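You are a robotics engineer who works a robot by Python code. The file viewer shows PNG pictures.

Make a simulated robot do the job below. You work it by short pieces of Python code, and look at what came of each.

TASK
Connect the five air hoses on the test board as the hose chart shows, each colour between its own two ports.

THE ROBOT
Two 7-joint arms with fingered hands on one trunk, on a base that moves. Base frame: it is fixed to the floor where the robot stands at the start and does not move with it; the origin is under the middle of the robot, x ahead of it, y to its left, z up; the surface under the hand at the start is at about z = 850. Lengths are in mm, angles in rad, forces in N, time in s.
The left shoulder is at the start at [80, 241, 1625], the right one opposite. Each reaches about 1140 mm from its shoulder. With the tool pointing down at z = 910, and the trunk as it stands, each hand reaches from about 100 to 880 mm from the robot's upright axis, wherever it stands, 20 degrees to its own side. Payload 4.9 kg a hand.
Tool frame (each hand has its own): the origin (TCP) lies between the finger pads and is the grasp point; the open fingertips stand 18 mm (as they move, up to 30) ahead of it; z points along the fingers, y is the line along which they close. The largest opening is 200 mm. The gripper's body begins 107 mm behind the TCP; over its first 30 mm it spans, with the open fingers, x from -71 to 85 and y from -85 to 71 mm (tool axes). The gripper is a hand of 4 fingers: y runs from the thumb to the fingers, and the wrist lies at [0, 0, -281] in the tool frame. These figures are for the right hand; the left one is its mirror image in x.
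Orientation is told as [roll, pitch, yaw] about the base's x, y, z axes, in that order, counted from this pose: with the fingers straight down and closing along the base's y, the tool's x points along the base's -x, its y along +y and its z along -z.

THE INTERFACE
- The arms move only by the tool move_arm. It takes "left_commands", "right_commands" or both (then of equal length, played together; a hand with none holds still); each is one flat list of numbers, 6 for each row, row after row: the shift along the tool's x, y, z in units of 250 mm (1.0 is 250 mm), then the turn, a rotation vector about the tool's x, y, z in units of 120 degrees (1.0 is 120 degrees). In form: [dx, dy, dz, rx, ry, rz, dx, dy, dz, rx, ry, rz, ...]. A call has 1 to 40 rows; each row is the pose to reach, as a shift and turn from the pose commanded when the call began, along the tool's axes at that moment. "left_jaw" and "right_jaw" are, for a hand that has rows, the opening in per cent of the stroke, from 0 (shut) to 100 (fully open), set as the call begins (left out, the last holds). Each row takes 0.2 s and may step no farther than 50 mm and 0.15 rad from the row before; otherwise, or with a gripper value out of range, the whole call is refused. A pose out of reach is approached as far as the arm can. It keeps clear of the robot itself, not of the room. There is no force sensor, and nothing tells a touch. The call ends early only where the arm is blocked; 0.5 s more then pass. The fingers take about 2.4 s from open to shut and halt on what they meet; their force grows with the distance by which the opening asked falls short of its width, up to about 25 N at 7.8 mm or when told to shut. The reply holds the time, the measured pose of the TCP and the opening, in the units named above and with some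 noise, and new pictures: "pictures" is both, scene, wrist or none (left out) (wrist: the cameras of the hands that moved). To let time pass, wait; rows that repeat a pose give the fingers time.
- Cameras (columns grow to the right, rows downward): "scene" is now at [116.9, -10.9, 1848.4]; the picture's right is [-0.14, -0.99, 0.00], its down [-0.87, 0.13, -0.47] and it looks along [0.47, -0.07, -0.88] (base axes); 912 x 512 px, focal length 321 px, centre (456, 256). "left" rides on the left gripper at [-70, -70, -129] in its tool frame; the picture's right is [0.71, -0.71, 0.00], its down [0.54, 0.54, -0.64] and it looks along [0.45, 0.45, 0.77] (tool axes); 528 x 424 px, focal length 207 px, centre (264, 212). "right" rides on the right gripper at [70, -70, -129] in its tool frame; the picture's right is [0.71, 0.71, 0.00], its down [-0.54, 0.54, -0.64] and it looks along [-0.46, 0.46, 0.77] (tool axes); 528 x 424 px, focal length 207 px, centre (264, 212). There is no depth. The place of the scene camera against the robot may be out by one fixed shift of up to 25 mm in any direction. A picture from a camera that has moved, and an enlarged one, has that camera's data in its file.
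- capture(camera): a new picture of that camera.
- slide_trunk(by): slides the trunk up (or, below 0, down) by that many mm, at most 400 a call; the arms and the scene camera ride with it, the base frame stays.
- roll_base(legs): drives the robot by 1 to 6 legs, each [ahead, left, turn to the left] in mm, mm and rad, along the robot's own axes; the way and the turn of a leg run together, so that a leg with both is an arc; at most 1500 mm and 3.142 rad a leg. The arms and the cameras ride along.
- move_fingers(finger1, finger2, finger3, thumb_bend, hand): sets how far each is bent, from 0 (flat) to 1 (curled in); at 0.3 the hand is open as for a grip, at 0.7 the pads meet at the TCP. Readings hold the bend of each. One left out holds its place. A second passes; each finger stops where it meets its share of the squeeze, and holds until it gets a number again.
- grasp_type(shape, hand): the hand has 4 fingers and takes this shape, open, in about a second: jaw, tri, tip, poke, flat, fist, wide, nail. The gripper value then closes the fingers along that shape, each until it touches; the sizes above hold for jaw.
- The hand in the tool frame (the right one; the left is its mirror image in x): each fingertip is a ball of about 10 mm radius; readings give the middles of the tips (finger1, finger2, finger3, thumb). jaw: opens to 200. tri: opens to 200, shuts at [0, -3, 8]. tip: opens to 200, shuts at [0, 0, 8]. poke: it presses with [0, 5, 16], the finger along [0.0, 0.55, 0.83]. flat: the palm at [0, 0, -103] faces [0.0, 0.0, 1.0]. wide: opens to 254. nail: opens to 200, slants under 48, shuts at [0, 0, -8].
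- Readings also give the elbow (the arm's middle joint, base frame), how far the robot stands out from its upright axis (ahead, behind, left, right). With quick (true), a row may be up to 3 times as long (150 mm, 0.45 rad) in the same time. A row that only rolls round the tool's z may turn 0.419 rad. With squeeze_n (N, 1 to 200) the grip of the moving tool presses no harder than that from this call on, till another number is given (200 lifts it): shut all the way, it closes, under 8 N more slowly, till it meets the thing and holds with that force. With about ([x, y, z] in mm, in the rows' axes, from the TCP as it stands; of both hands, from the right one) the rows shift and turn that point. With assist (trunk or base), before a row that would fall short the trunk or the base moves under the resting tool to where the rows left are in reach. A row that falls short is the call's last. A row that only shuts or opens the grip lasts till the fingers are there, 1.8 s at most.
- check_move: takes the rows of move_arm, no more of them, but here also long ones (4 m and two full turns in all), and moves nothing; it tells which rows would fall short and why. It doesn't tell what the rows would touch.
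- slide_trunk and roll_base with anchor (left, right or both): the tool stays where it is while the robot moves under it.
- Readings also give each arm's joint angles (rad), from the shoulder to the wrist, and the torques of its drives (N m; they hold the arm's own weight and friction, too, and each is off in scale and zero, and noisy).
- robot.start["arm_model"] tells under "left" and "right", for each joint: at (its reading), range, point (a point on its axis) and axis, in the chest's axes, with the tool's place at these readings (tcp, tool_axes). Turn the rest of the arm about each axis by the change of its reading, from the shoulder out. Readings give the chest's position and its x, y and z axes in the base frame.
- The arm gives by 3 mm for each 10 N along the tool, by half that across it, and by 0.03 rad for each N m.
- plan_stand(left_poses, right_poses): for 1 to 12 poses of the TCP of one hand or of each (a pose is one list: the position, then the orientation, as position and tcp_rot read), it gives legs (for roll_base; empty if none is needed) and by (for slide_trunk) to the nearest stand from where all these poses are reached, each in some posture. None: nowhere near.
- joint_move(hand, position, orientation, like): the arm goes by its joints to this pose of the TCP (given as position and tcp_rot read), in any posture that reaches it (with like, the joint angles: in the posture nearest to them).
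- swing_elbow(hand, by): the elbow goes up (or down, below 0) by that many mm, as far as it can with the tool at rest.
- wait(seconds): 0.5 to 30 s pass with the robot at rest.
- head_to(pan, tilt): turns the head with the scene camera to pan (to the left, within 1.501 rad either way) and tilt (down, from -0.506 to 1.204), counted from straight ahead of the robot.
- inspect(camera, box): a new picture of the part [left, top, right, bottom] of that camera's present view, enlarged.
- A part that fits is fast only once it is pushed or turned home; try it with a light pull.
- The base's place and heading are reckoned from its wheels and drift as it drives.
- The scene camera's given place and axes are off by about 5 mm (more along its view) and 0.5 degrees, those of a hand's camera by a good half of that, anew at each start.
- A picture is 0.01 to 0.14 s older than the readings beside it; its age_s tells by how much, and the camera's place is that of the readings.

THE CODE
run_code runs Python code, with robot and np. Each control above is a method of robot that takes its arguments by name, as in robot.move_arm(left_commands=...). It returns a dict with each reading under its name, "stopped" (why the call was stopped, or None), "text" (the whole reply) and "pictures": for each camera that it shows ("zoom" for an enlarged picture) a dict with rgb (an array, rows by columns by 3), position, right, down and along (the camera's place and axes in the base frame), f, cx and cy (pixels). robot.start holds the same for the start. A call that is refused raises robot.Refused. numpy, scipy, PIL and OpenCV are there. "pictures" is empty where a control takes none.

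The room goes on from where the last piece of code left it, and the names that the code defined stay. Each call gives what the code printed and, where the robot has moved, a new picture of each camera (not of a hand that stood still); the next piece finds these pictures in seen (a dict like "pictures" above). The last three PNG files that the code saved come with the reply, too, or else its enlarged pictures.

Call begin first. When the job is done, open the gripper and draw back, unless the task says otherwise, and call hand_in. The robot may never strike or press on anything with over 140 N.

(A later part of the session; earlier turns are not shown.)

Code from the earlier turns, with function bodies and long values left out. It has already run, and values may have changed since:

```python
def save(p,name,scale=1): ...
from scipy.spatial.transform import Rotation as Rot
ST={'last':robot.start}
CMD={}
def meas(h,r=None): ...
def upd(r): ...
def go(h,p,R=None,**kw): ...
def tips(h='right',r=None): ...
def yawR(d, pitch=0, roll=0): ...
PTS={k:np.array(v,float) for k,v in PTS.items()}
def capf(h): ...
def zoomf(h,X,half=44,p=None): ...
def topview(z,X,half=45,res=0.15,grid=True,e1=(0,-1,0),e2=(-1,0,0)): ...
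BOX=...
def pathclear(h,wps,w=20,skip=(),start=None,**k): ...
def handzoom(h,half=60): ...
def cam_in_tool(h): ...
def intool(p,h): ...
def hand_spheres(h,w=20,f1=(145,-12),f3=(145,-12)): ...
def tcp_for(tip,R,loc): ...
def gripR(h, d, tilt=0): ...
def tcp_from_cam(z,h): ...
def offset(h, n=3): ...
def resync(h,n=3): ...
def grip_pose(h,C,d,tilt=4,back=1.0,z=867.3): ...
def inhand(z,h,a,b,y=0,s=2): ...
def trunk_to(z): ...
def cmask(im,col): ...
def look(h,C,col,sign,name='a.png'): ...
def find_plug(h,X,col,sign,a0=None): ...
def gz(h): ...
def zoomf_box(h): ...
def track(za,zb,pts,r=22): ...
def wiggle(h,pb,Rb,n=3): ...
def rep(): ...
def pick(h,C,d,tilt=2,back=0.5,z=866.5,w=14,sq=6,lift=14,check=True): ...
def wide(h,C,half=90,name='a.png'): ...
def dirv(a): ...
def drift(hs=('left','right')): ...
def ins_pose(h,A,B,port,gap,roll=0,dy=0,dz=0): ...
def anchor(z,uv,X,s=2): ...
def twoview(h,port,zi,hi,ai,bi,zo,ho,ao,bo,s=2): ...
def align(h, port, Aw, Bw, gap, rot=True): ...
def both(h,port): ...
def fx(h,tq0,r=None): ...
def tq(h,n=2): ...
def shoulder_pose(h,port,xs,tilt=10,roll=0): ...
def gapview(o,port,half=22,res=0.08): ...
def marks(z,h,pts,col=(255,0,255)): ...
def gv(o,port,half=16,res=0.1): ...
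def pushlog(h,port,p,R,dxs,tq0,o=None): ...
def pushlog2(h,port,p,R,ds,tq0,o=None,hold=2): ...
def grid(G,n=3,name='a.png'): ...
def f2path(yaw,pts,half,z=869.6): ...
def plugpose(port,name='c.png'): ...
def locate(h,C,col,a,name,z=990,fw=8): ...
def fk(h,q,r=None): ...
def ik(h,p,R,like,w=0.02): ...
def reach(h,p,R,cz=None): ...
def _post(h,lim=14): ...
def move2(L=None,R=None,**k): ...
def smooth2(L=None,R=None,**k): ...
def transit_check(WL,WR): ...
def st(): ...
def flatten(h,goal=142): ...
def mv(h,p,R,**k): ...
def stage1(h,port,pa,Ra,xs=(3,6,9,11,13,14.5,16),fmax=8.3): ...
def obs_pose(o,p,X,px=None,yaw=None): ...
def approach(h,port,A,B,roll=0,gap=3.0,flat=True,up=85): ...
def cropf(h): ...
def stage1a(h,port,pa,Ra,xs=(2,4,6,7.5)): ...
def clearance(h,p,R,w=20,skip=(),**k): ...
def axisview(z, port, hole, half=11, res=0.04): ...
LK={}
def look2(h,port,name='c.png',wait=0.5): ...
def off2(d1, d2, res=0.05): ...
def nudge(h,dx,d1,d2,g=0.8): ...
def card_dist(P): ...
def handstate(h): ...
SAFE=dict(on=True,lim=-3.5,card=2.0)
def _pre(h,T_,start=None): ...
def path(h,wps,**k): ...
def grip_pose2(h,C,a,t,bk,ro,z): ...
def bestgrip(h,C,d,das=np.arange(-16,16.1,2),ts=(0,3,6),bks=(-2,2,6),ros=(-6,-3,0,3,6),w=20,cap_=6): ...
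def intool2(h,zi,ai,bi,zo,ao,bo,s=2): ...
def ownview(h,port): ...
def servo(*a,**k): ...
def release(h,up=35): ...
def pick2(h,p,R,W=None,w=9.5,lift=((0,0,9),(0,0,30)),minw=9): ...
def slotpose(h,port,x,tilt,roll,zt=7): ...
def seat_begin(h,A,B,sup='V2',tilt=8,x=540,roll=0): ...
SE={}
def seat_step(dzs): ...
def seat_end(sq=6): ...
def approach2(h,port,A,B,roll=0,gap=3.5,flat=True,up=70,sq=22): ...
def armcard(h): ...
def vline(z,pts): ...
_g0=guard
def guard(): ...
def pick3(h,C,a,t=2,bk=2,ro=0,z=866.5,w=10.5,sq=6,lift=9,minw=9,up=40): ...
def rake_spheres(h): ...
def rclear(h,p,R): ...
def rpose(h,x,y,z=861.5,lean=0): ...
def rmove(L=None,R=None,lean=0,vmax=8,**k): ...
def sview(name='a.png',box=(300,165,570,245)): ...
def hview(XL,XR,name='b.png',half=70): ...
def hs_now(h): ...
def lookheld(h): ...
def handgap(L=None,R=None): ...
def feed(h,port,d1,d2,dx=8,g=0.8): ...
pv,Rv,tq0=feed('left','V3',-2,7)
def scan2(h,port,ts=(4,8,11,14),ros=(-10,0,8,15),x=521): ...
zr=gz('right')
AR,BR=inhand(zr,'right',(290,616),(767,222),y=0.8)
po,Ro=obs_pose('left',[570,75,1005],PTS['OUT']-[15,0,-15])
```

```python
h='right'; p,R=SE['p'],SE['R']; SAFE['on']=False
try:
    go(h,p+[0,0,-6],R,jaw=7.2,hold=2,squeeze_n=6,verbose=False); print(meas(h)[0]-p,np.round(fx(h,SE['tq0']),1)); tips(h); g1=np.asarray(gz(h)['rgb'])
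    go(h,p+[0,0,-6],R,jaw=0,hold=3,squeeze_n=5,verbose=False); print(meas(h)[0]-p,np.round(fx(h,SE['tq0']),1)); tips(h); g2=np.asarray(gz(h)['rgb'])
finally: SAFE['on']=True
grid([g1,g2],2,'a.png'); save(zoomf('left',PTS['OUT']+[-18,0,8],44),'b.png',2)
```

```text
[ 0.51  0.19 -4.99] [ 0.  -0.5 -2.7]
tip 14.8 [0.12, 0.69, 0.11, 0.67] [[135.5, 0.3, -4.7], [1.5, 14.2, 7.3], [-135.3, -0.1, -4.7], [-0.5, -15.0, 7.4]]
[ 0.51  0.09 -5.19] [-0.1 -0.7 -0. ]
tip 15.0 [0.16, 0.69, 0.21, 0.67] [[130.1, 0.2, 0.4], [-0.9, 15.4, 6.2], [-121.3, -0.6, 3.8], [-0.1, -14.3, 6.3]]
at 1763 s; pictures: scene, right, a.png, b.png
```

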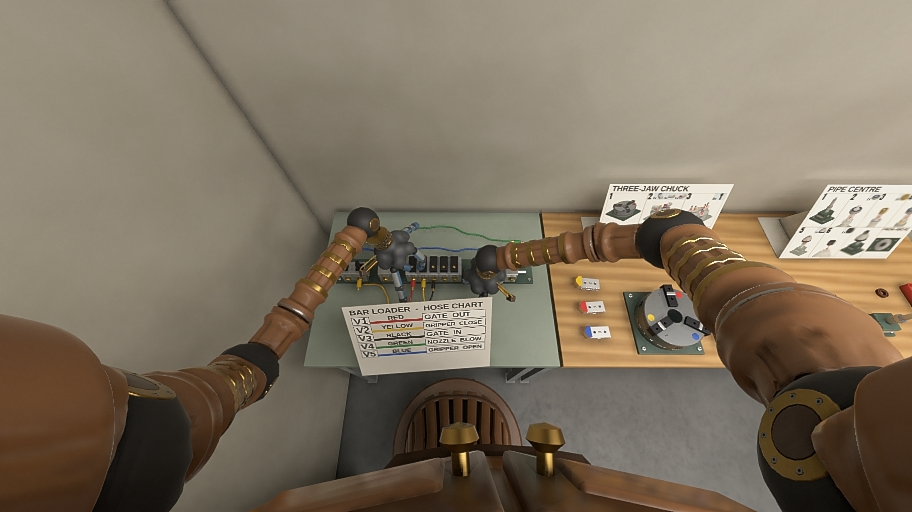

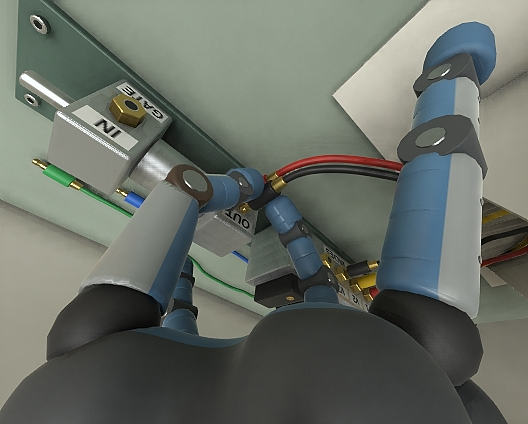

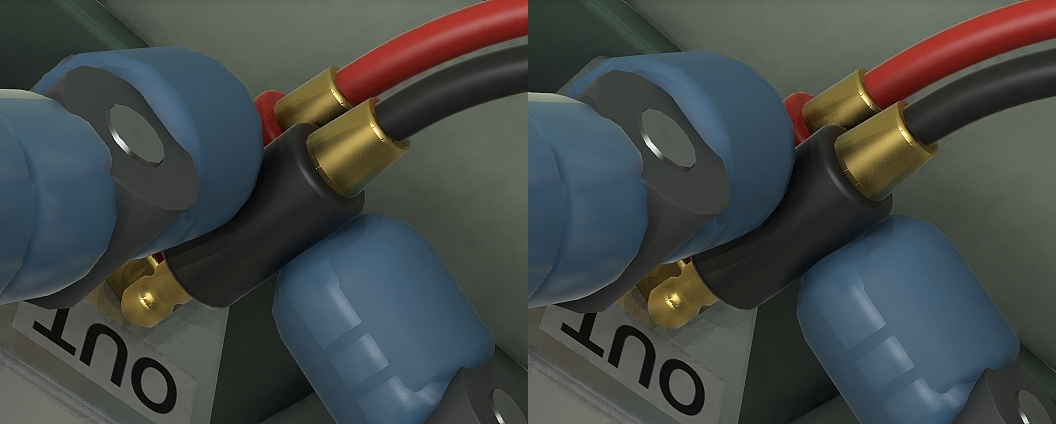

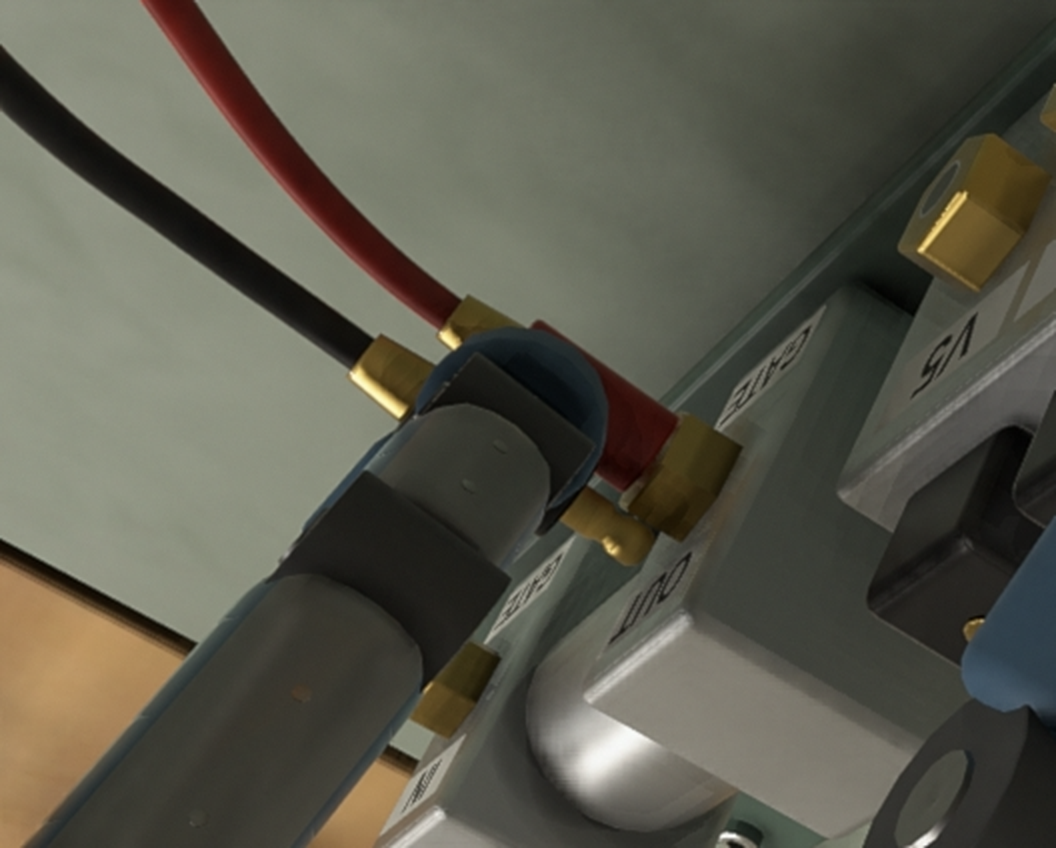

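```python
zi=gz('right'); zo=zoomf('left',PTS['OUT']+[-18,0,8],44)
inhand(zi,'right',(290,606),(786,250)); 
seat_step([-7.5,-9]); zi,zo=seat_end(sq=8)
```

```text
right A [-25.29   0.    12.34] B [23.23  0.    6.82] len 48.8 nipple-up deg -6.5
-7.5 [-0.69 -0.21 -5.29] [0.2 0.  0.9]
tip 14.2 [0.1, 0.68, 0.13, 0.68] [[136.2, 0.4, -4.0], [0.2, 15.6, 6.7], [-134.7, 0.1, -4.2], [0.5, -15.2, 7.5]]
-9 [ 0.31 -0.61 -7.59] [-0.4  0.1 -1.7]
tip 14.6 [0.1, 0.68, 0.12, 0.67] [[137.3, -0.4, -4.9], [0.8, 15.6, 7.4], [-135.6, 0.7, -5.1], [0.5, -15.2, 7.5]]
tip 13.9 [0.16, 0.69, 0.25, 0.67] [[130.3, -0.5, -0.2], [1.1, 15.3, 7.4], [-116.0, 0.1, 6.3], [-0.5, -14.4, 6.7]]
at 1768 s; pictures: scene, right, a.png, b.png
```

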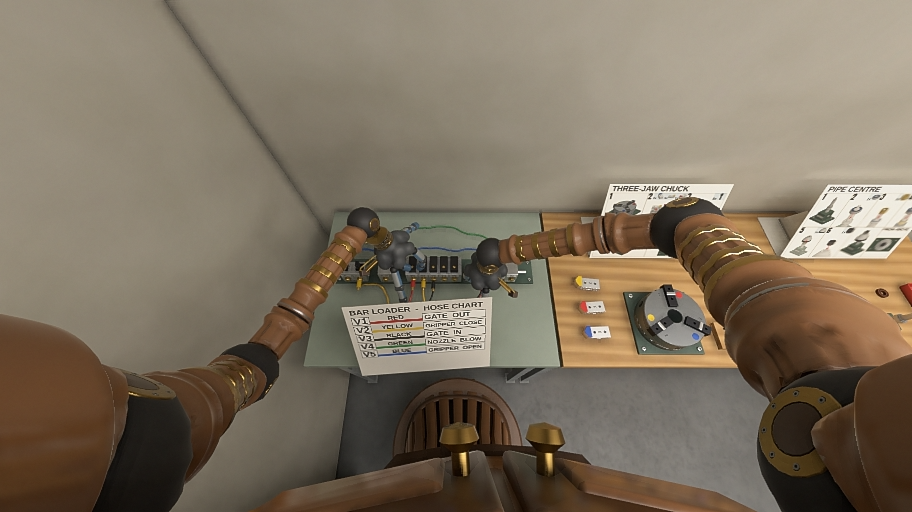

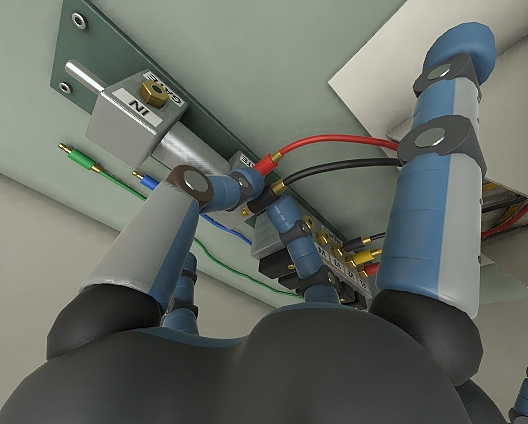

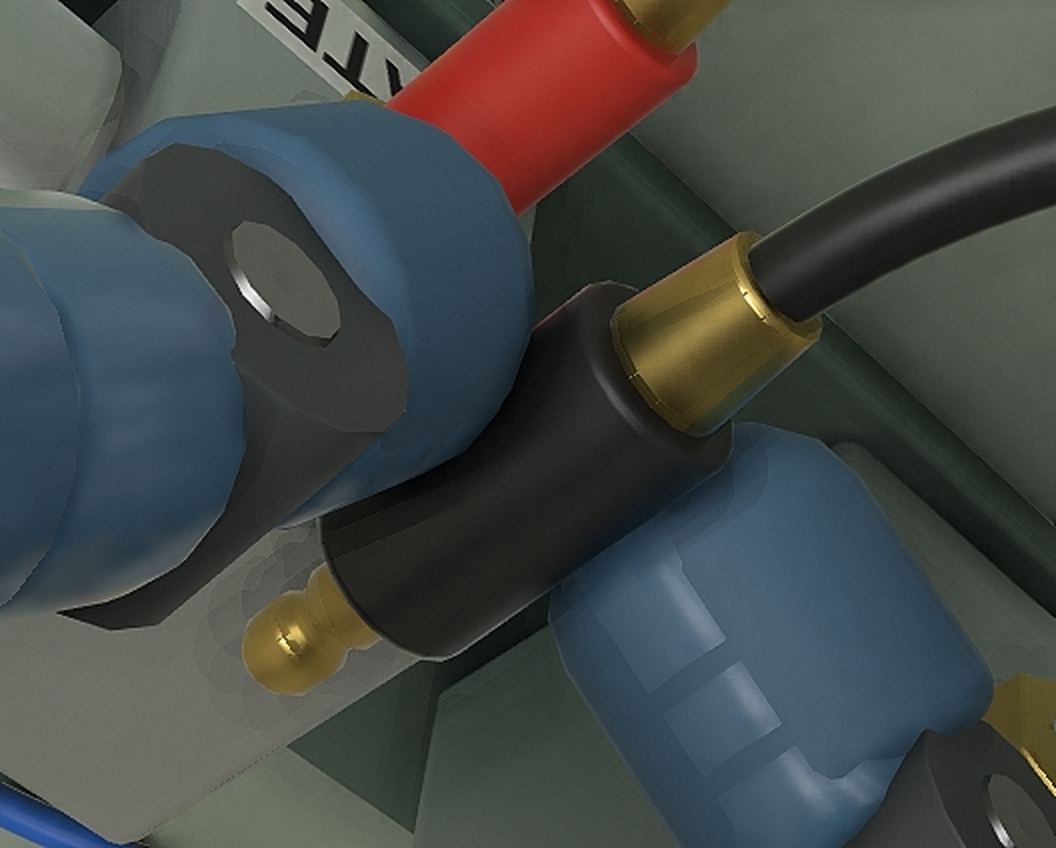

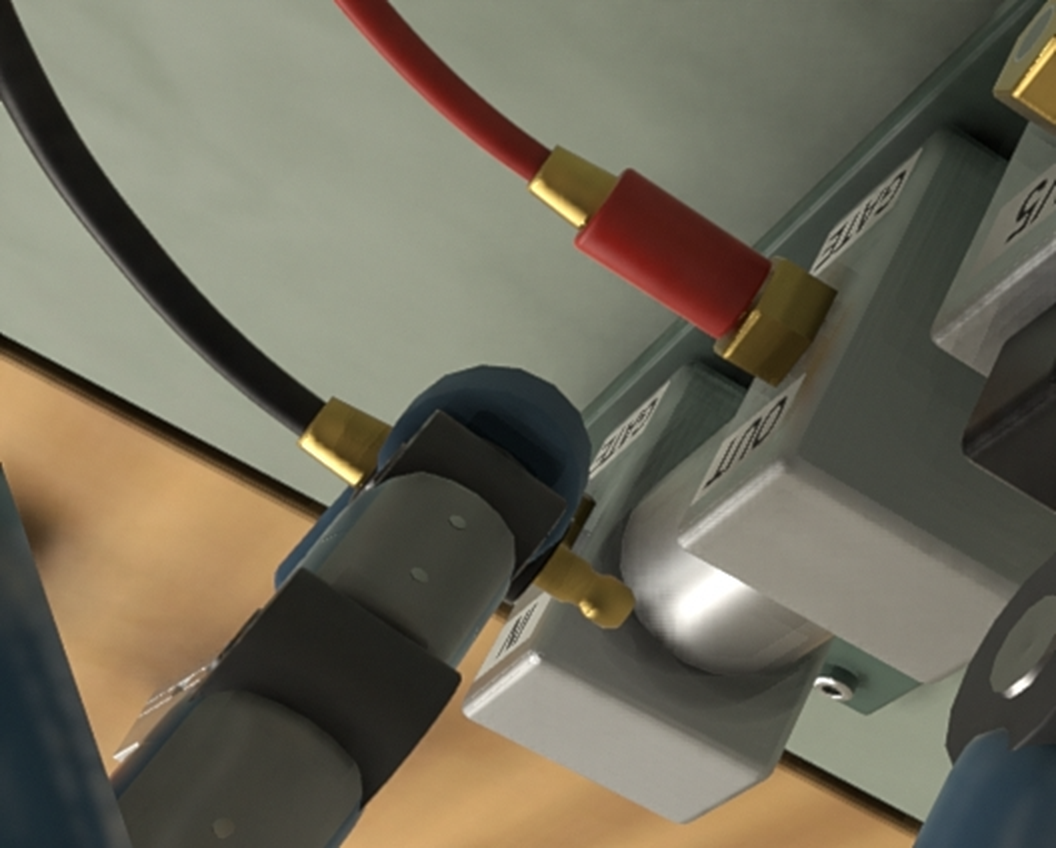

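```python
AR,BR=intool2('right',zi,(293,644),(782,278),zo,(606,602),(316,420))
po,Ro=obs_pose('right',[575,-215,1005],PTS['V3']-[15,0,0]); smooth2(R=(po,Ro),vmax=12,wmax=0.07)
def stage2a(h,port,t,ro,x=520,dy=0.3,dz=-0.5,via=None):
    p,R=slotpose(h,port,x,t,ro,zt=8); p=p+[0,dy,dz]; K='L' if h=='left' else 'R'
    smooth2(**{K:(p+[10,0,60],R)},vmax=16,wmax=0.08); smooth2(**{K:(p+[0,0,25],R)},vmax=12); resync(h,2)
    mv(h,p,R,step=5,hold=2); zi,zo=both(h,port); save(zi,'a.png',2); save(zo,'b.png'); return p,R
pv,Rv=stage2a('left','V3',12,13); print(handgap())
```

```text
A [-24.22  -0.22   6.7 ] [0.1, 0.1] B [22.4  -0.32  3.53] [0.4, 0.4] 46.729058894206545
elbow up [248.3, 261.2, 1358.1] 22.2 24.6
left at [520.1  12.5 903.3] err [1.76 1.09 0.18] rerr [ 2. -6. -2.] elbow [248.3, 261.2, 1358.1] q [ 0.73  0.47 -1.91  1.33  0.16 -1.3  -0.46]
(92.9, 'palm', 'f2')
at 1780 s; pictures: scene, right, left, a.png, b.png
```

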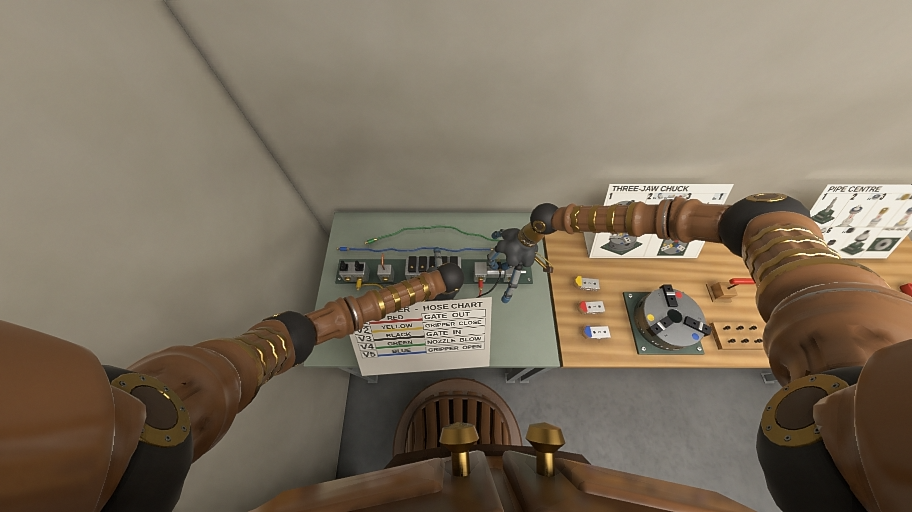

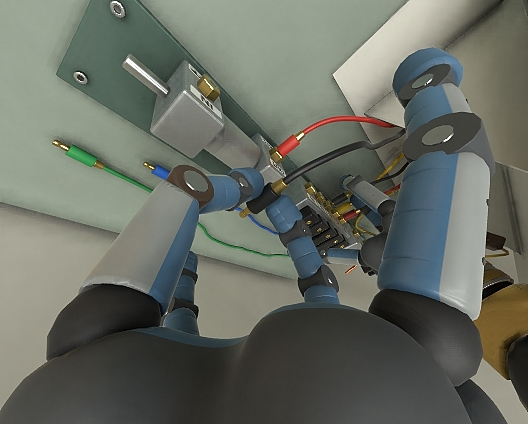

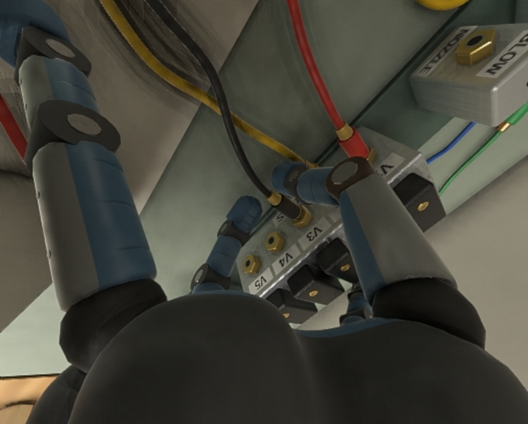

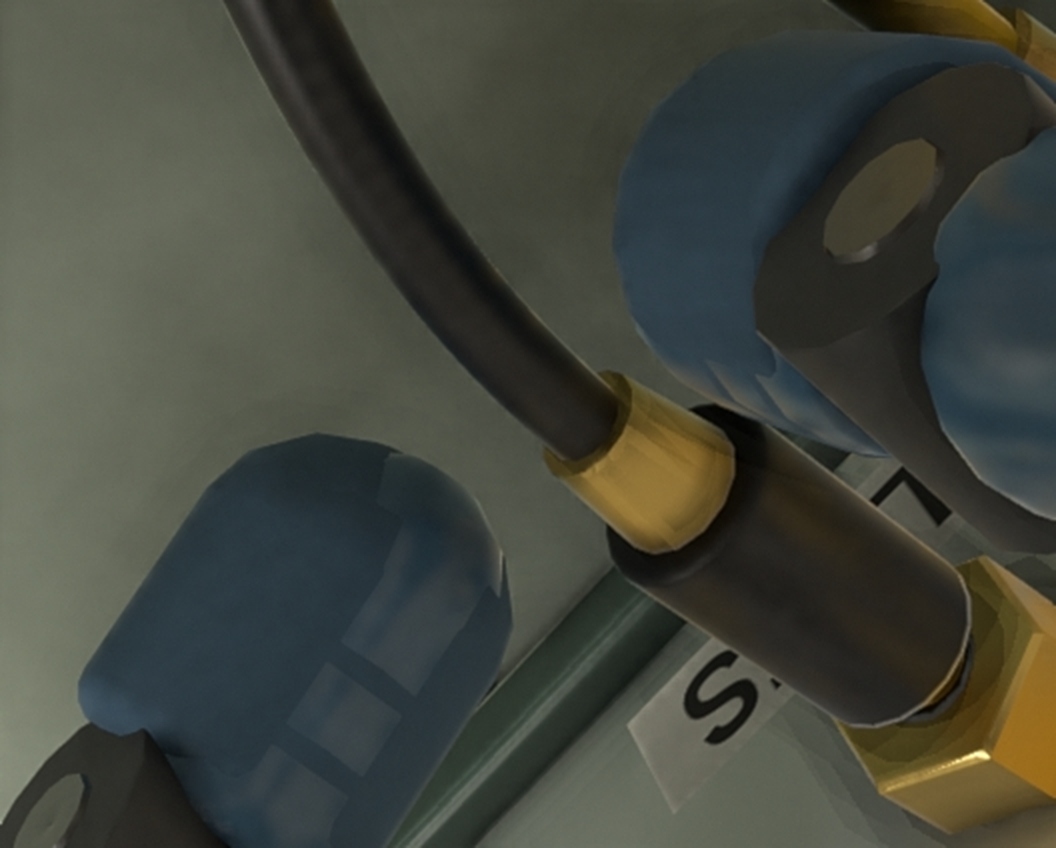

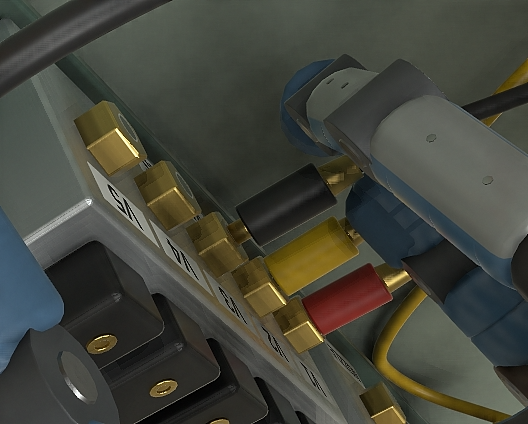

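```python
def guard():
    _g0()
    if ST['last']['chest position'][2]<1690:
        c=armcard('left')
        if c<35:
            r=upd(robot.swing_elbow(hand='left',by=30)); print('elbow up',r['left_elbow'],c,armcard('left')); _g0()
            if armcard('left')<15: raise RuntimeError('left arm near card')
def stage2b(h,port,p,R,xs=(3,6,8.5,11),fw=2,ky=0.25,kz=0.3,lat=None):
    o='right' if h=='left' else 'left'; p=p+[fw,0,0]; go(h,p,R,step=2,hold=1,verbose=False); tq_=tq(h,2)
    go(h,p,R,jaw=0,squeeze_n=20,hold=3,verbose=False); tips(h); flatten(h); print(fx(h,tq_))
    G=[np.asarray(gz(h)['rgb'])]
    lat,out=servo(h,p,R,tq_,list(xs),lat=lat,fmax=20,ky=ky,kz=kz,pic=lambda: gv(o,port))
    grid(out,4,'a.png'); G.append(np.asarray(gz(h)['rgb'])); grid(G,2,'b.png'); return p,tq_,lat
pv,tq0,lat=stage2b('left','V3',pv,Rv,fw=1.5)
```

```text
tip 2.3 [0.24, 0.69, 0.0, 0.69] [[-118.6, -0.3, 5.3], [-0.5, 10.8, 8.2], [141.9, 0.0, -8.7], [-0.3, -11.4, 8.1]]
fingers 100.4 [0.27, 0.69, 0.0, 0.69] [[-115.6, 0.4, 5.7], [-0.5, 10.8, 8.2], [142.5, 0.1, -12.1], [-0.3, -11.4, 8.1]]
[1.   0.26 0.1 ]
dx 3 lat [0. 0.] trav [-0.3 -0.8 -2. ] F [ 5.6 -0.4  1. ] tips [-0.5 10.8  8.2] [ -0.3 -11.4   8.1] mid [520.8  12.7 893.3]
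dx 6 lat [ 0.  -0.3] trav [ 1.9 -0.7 -1.5] F [12.2 -0.1  0.4] tips [-0.5 10.8  8.2] [ -0.3 -11.4   8.1] mid [523.   12.8 893.8]
dx 8.5 lat [ 0.  -0.3] trav [ 3.5 -1.3 -1. ] F [14.7 -0.8  0.2] tips [-2.8 10.4  7.6] [ -0.4 -12.1   8.3] mid [523.3  12.7 894.4]
dx 11 lat [ 0.  -0.3] trav [ 4.3 -0.3 -1.8] F [16.  -1.1 -1. ] tips [-2.9 10.9  8.1] [ -0.4 -12.1   8.3] mid [524.1  13.6 893.3]
at 1790 s; pictures: scene, left, a.png, b.png
```

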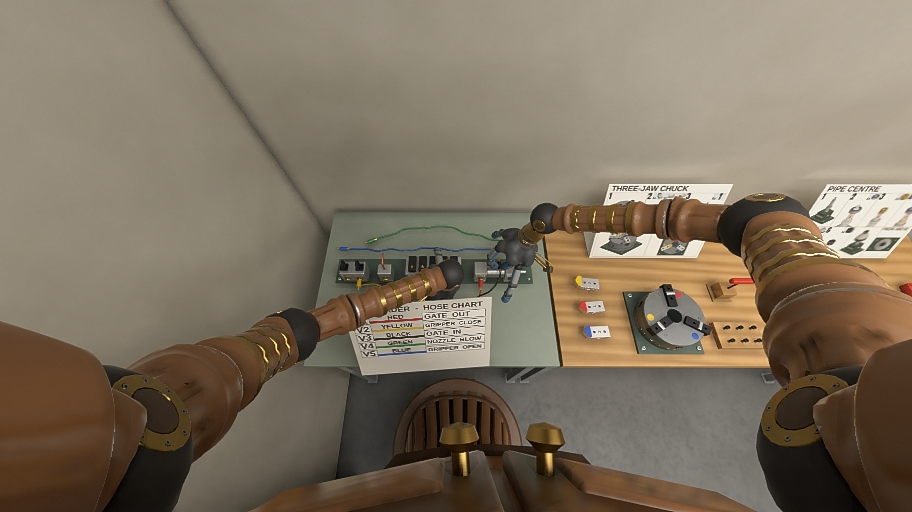

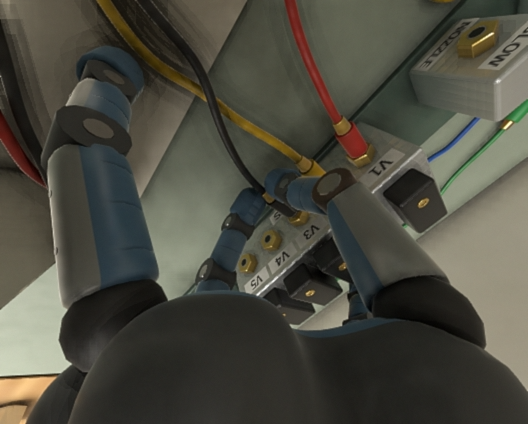

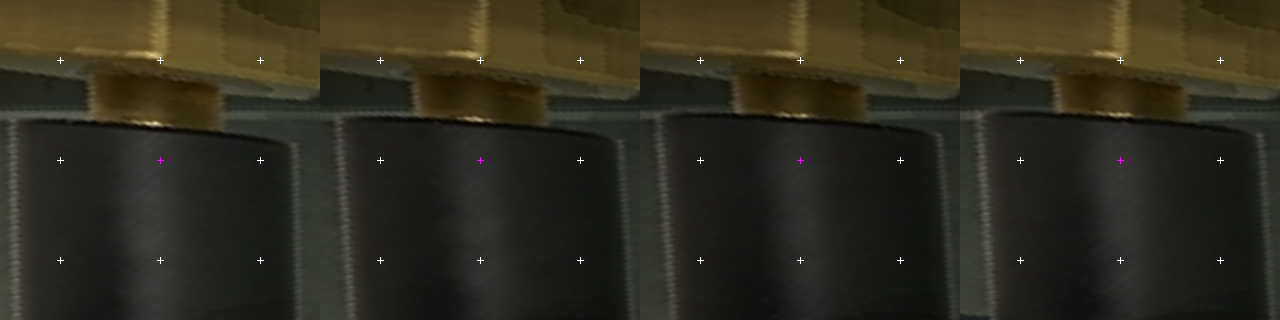

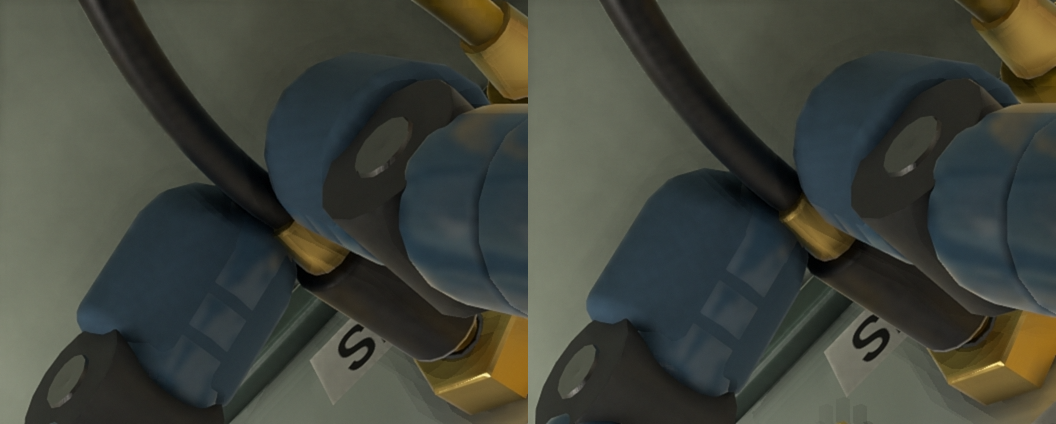

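```python
lat,out=servo('left',pv,Rv,tq0,[11.5,13],lat=[0.7,0.9],fmax=21,ky=0.3,kz=0.4,pic=lambda: gv('right','V3'))
grid(out,4,'a.png')
```

```text
dx 11.5 lat [0.7 0.9] trav [ 6.1 -0.7 -0.6] F [15.6 -1.1  0.6] tips [-4.4 11.3  8.2] [ -0.4 -12.1   8.3] mid [525.2  13.  894.2]
dx 13 lat [1.  0.9] trav [ 8.6  0.6 -0.9] F [14.6 -1.2 -0.2] tips [-5.3 10.7  7.9] [ -0.4 -12.1   8.3] mid [527.2  14.6 894.1]
at 1792 s; pictures: scene, left, a.png
```

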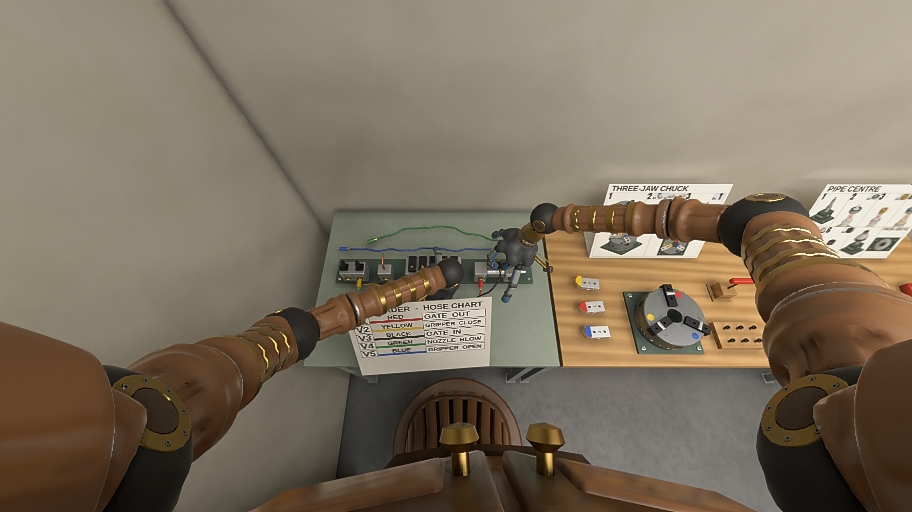

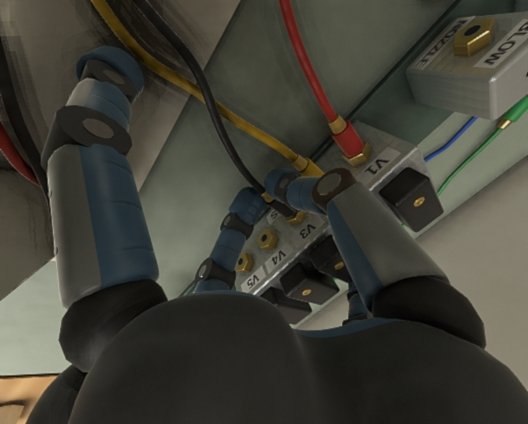

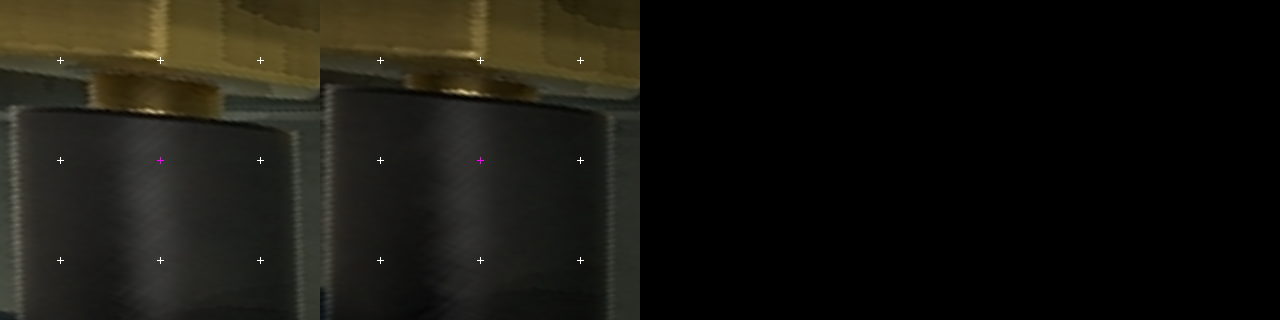

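```python
lat,out=servo('left',pv,Rv,tq0,[14.5,16,17.5],lat=[0.6,0.9],fmax=21,ky=0.1,kz=0.3,pic=lambda: gv('right','V3'))
grid(out,4,'a.png')
```

```text
dx 14.5 lat [0.6 0.9] trav [ 9.4  0.5 -0.5] F [13.1 -1.7  0.3] tips [-4.3 10.9  7.7] [ -0.4 -12.1   8.3] mid [528.5  14.3 894.6]
dx 16 lat [0.8 0.9] trav [ 9.7  0.1 -0.4] F [15.9 -2.1 -0.4] tips [-4.7 11.3  7.1] [ -0.4 -12.1   8.3] mid [528.5  13.7 894.9]
dx 17.5 lat [1.  0.9] trav [10.9 -0.4  0.6] F [18.6 -1.4  0.1] tips [-4.7 11.3  7.1] [ -0.4 -12.1   8.3] mid [529.7  13.2 895.9]
at 1794 s; pictures: scene, a.png
```

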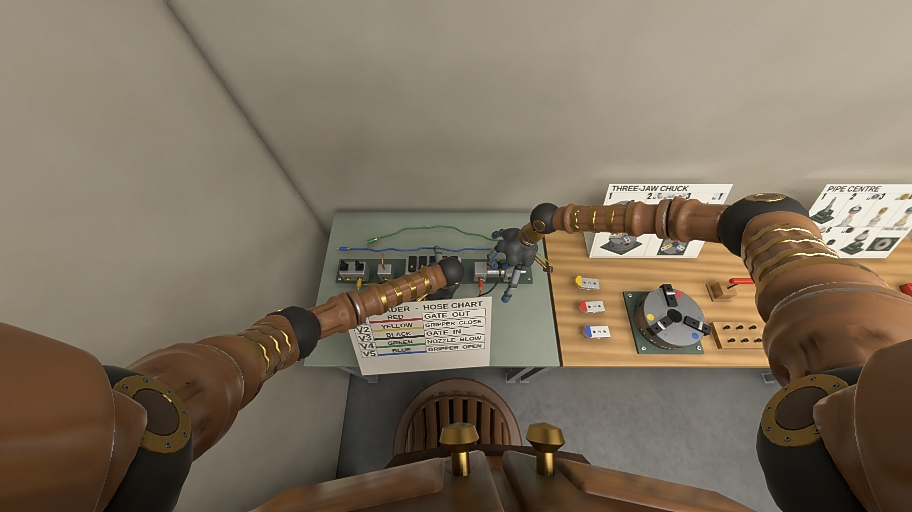

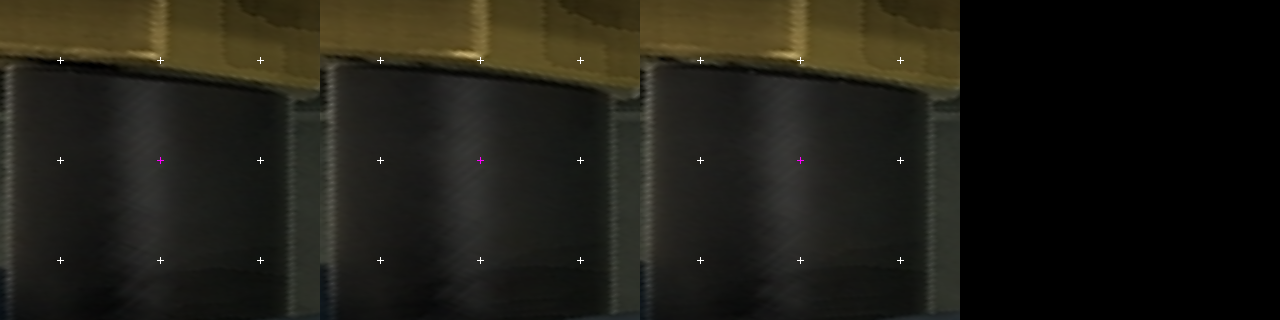

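```python
lat,out=servo('left',pv,Rv,tq0,[9,4,1.5,7.5],lat=[0.3,0.3],fmax=21,ky=0.1,kz=0.2,pic=lambda: gv('right','V3'))
grid(out,4,'a.png'); release('left',up=40); BOX['plugV3']=(525,562,5,21,888,904); tips('right')
po,Ro=obs_pose('left',[575,-20,1010],PTS['IN']-[15,0,0]); print(po,np.degrees(Rot.from_matrix(Ro@yawR(-180).T).as_rotvec()),pathclear('left',[(po,Ro)]),reach('left',po,Ro))
p,R=ins_pose('right',AR,BR,'IN',3.5); print(p,pathclear('right',[(p,R),(p+[12,0,0],R)],12,f1=(115,6),f3=(115,6),start=(p+[0,0,70],R)),handgap(L=(po,Ro),R=(p+[0,0,60],R)))
```

```text
dx 9 lat [0.3 0.3] trav [ 9.2 -0.1  1. ] F [ 3.2 -0.1 -3. ] tips [-3.6 10.9  8.1] [ -0.4 -12.1   8.3] mid [528.8  13.8 896. ]
dx 4 lat [0.3 0.9] trav [ 8.6 -0.7  0.1] F [-5.5 -0.2 -1.2] tips [-2.7 10.7  8.7] [ -0.3 -10.3   7.3] mid [528.7  12.3 895.2]
dx 1.5 lat [0.3 1.1] trav [4.9 1.1 0.5] F [-9.3  1.8  1. ] tips [-0.7 11.8  9.6] [ -0.3 -10.3   7.3] mid [526.   13.6 895.3]
dx 7.5 lat [0.1 0.9] trav [6.3 0.5 1.5] F [ 2.9 -0.6  0.7] tips [-1.7 11.4  9.4] [ -0.3 -10.3   7.3] mid [526.9  13.2 896.3]
tip 13.7 [0.26, 0.69, 0.26, 0.68] [[115.6, -0.4, 5.8], [-0.4, 15.2, 7.3], [-114.5, 0.0, 5.5], [-0.6, -14.9, 8.1]]
[ 575.  -20. 1010.] [-18.26   1.4   -4.96] [(13.3, 'card', 'cam'), (20.4, 'plugV3', 'f2'), (22.8, 'coil', 'th'), (28.5, 'plugV2', 'th')] 705.4865978761314
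[ 530.54 -266.82  901.04] [(3.5, 'cylI', 'f3'), (9.3, 'hexIN', 'th'), (23.4, 'barrel', 'f3'), (26.8, 'table', 'f1')] (122.7, 'f2', 'palm')
at 1803 s; pictures: scene, left, a.png
```

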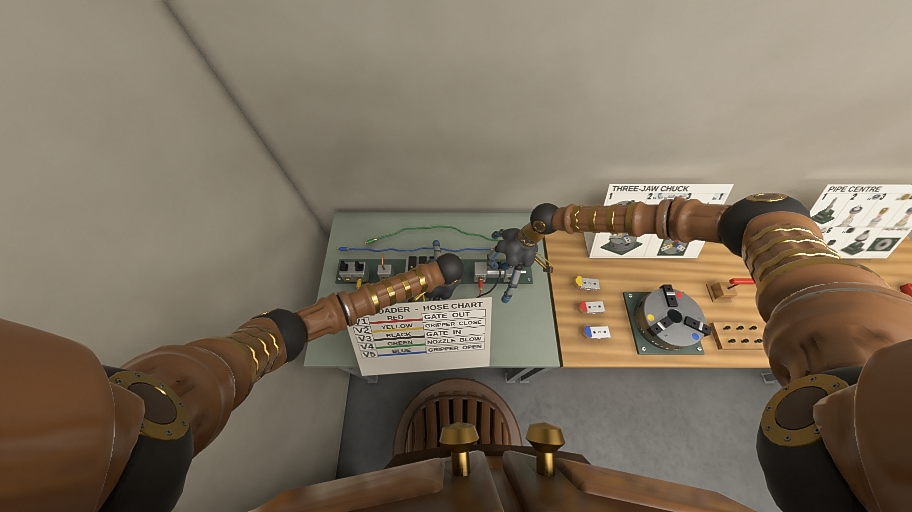

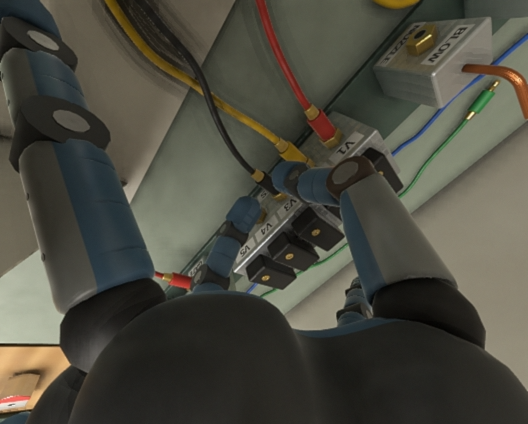

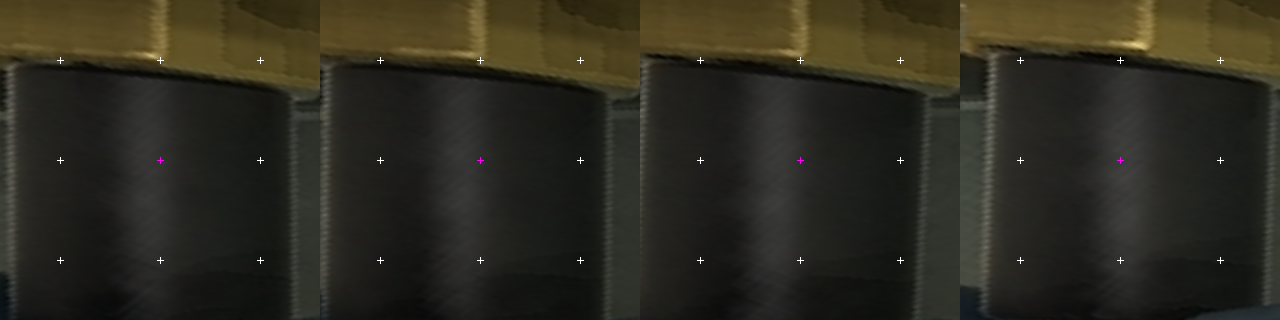

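```python
p,R=ins_pose('right',AR,BR,'IN',3.5)
smooth2(L=(CMD['left'][0]+[25,0,45],CMD['left'][1]),R=(p+[0,0,70],R),vmax=12,wmax=0.06); smooth2(L=(po,Ro),vmax=14,wmax=0.08)
zi,zo=approach2('right','IN',AR,BR,roll=0,gap=3.5,up=55,sq=16,flat=False)
```

```text
[(27.8, 'cylI', 'f3'), (42.2, 'hexIN', 'th'), (50.1, 'barrel', 'f3'), (62.9, 'rod', 'f3')]
tip 13.6 [0.26, 0.69, 0.26, 0.68] [[115.6, -0.4, 5.8], [0.5, 13.7, 6.2], [-115.4, 0.0, 5.5], [0.3, -13.4, 7.1]]
right at [ 529.6 -268.2  901.5] err [-0.94 -1.38  0.46] rerr [ 2.  5. -3.] elbow [353.1, -525.2, 1470.1] q [ 0.73  0.93 -2.31  1.37  0.82 -0.84 -0.37]
tip 13.7 [0.26, 0.69, 0.26, 0.68] [[115.6, -0.4, 5.8], [0.5, 13.9, 6.3], [-115.4, 0.0, 5.5], [0.3, -13.4, 7.1]]
at 1815 s; pictures: scene, right, left, a.png, b.png
```

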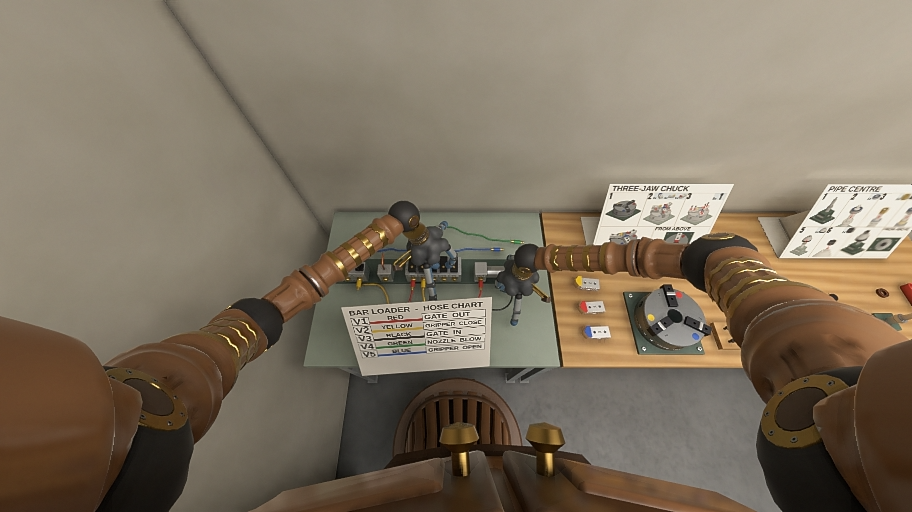

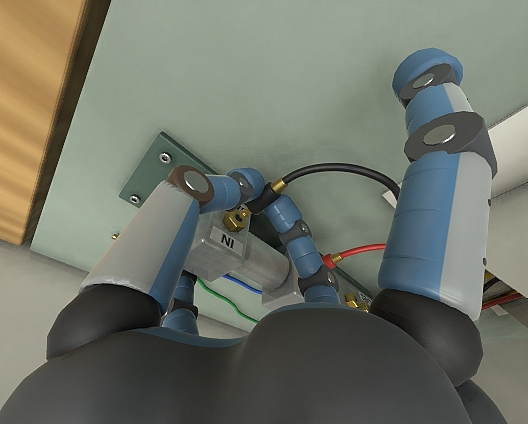

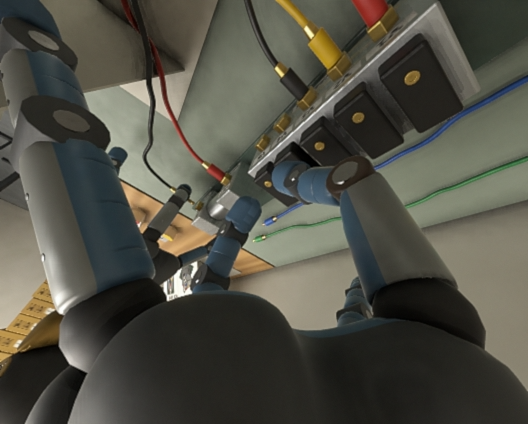

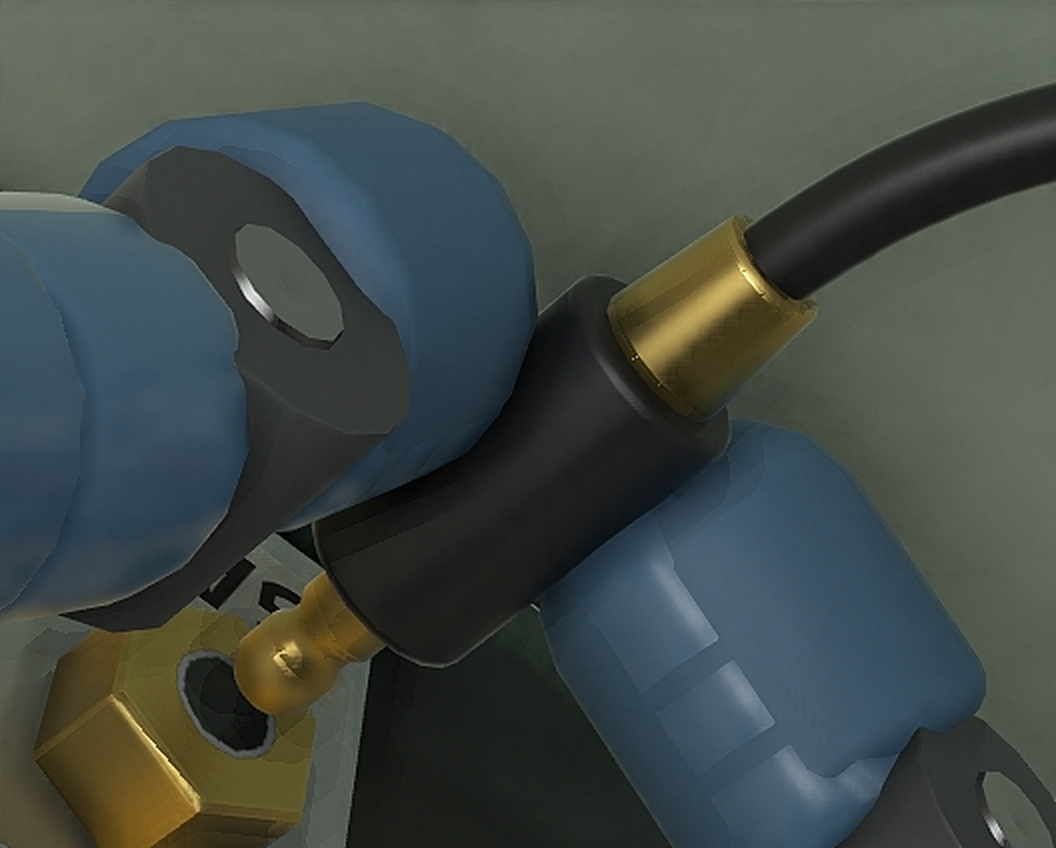

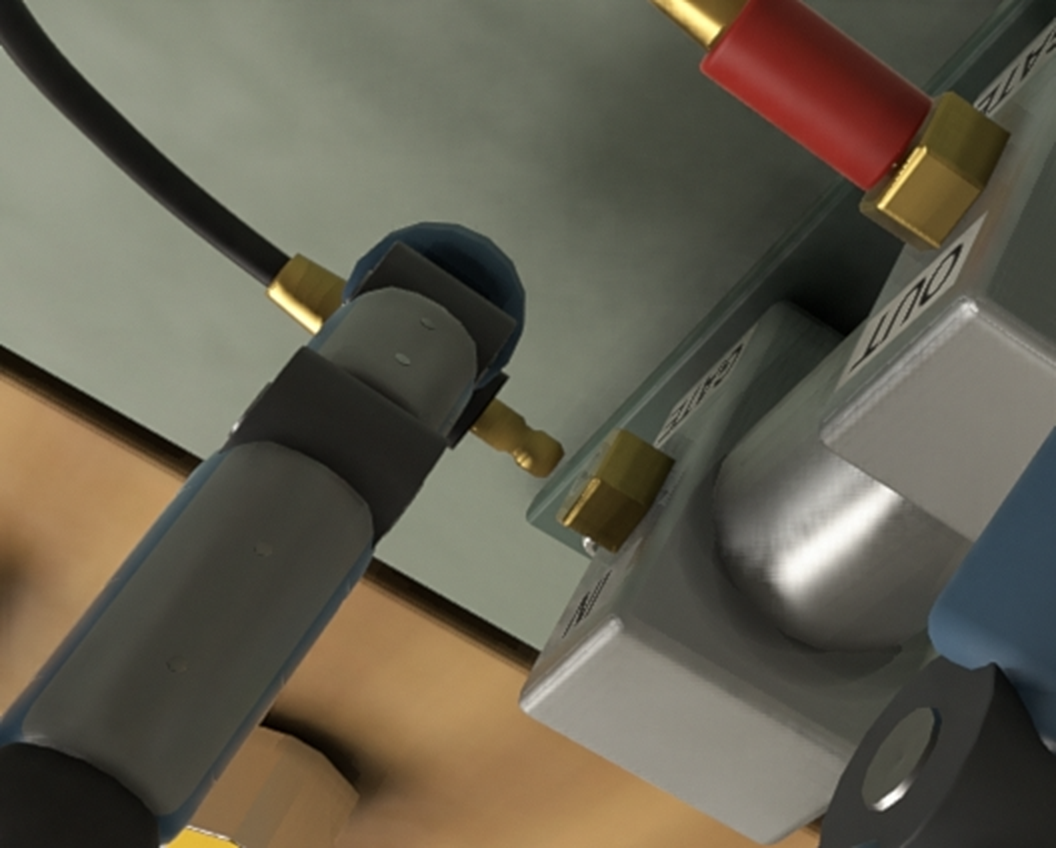

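```python
Aw,Bw=twoview('right','IN',zi,(226,703),(286,660),(777,262),zo,(586,473),(540,454),(283,274))
p,R=align('right','IN',Aw,Bw,2.2); print(p-CMD['right'][0],np.degrees(Rot.from_matrix(R@CMD['right'][1].T).as_rotvec()))
go('right',p,R,step=1.0,rstep=0.015,hold=2); look2('right','IN'); print(LK['n1'],LK['n2'])
```

```text
A-port [-7.63 -0.47  1.14] [0.0, 0.0] B-port [-54.39  -0.09  -2.64] [0.2, 0.2] len 46.9 yaw/pitch deg [-0.47  4.62]
in tool A [-24.64  -0.23   5.43] B [22.28 -0.06  6.2 ]
[2.31 0.28 0.78] [0.   4.62 0.47]
right at [ 532.1 -265.8  902.2] err [-0.75  0.75  0.39] rerr [ 2.  4. -2.] w 13.7 t 1817.0
tip 13.6 [0.26, 0.69, 0.26, 0.68] [[115.6, -0.4, 5.8], [0.5, 13.9, 6.3], [-115.4, 0.0, 5.5], [0.3, -13.4, 7.1]]
[ 0.   -0.89 -0.45] [ 0.   -0.52  0.85]
at 1818 s; pictures: scene, right, c.png
```

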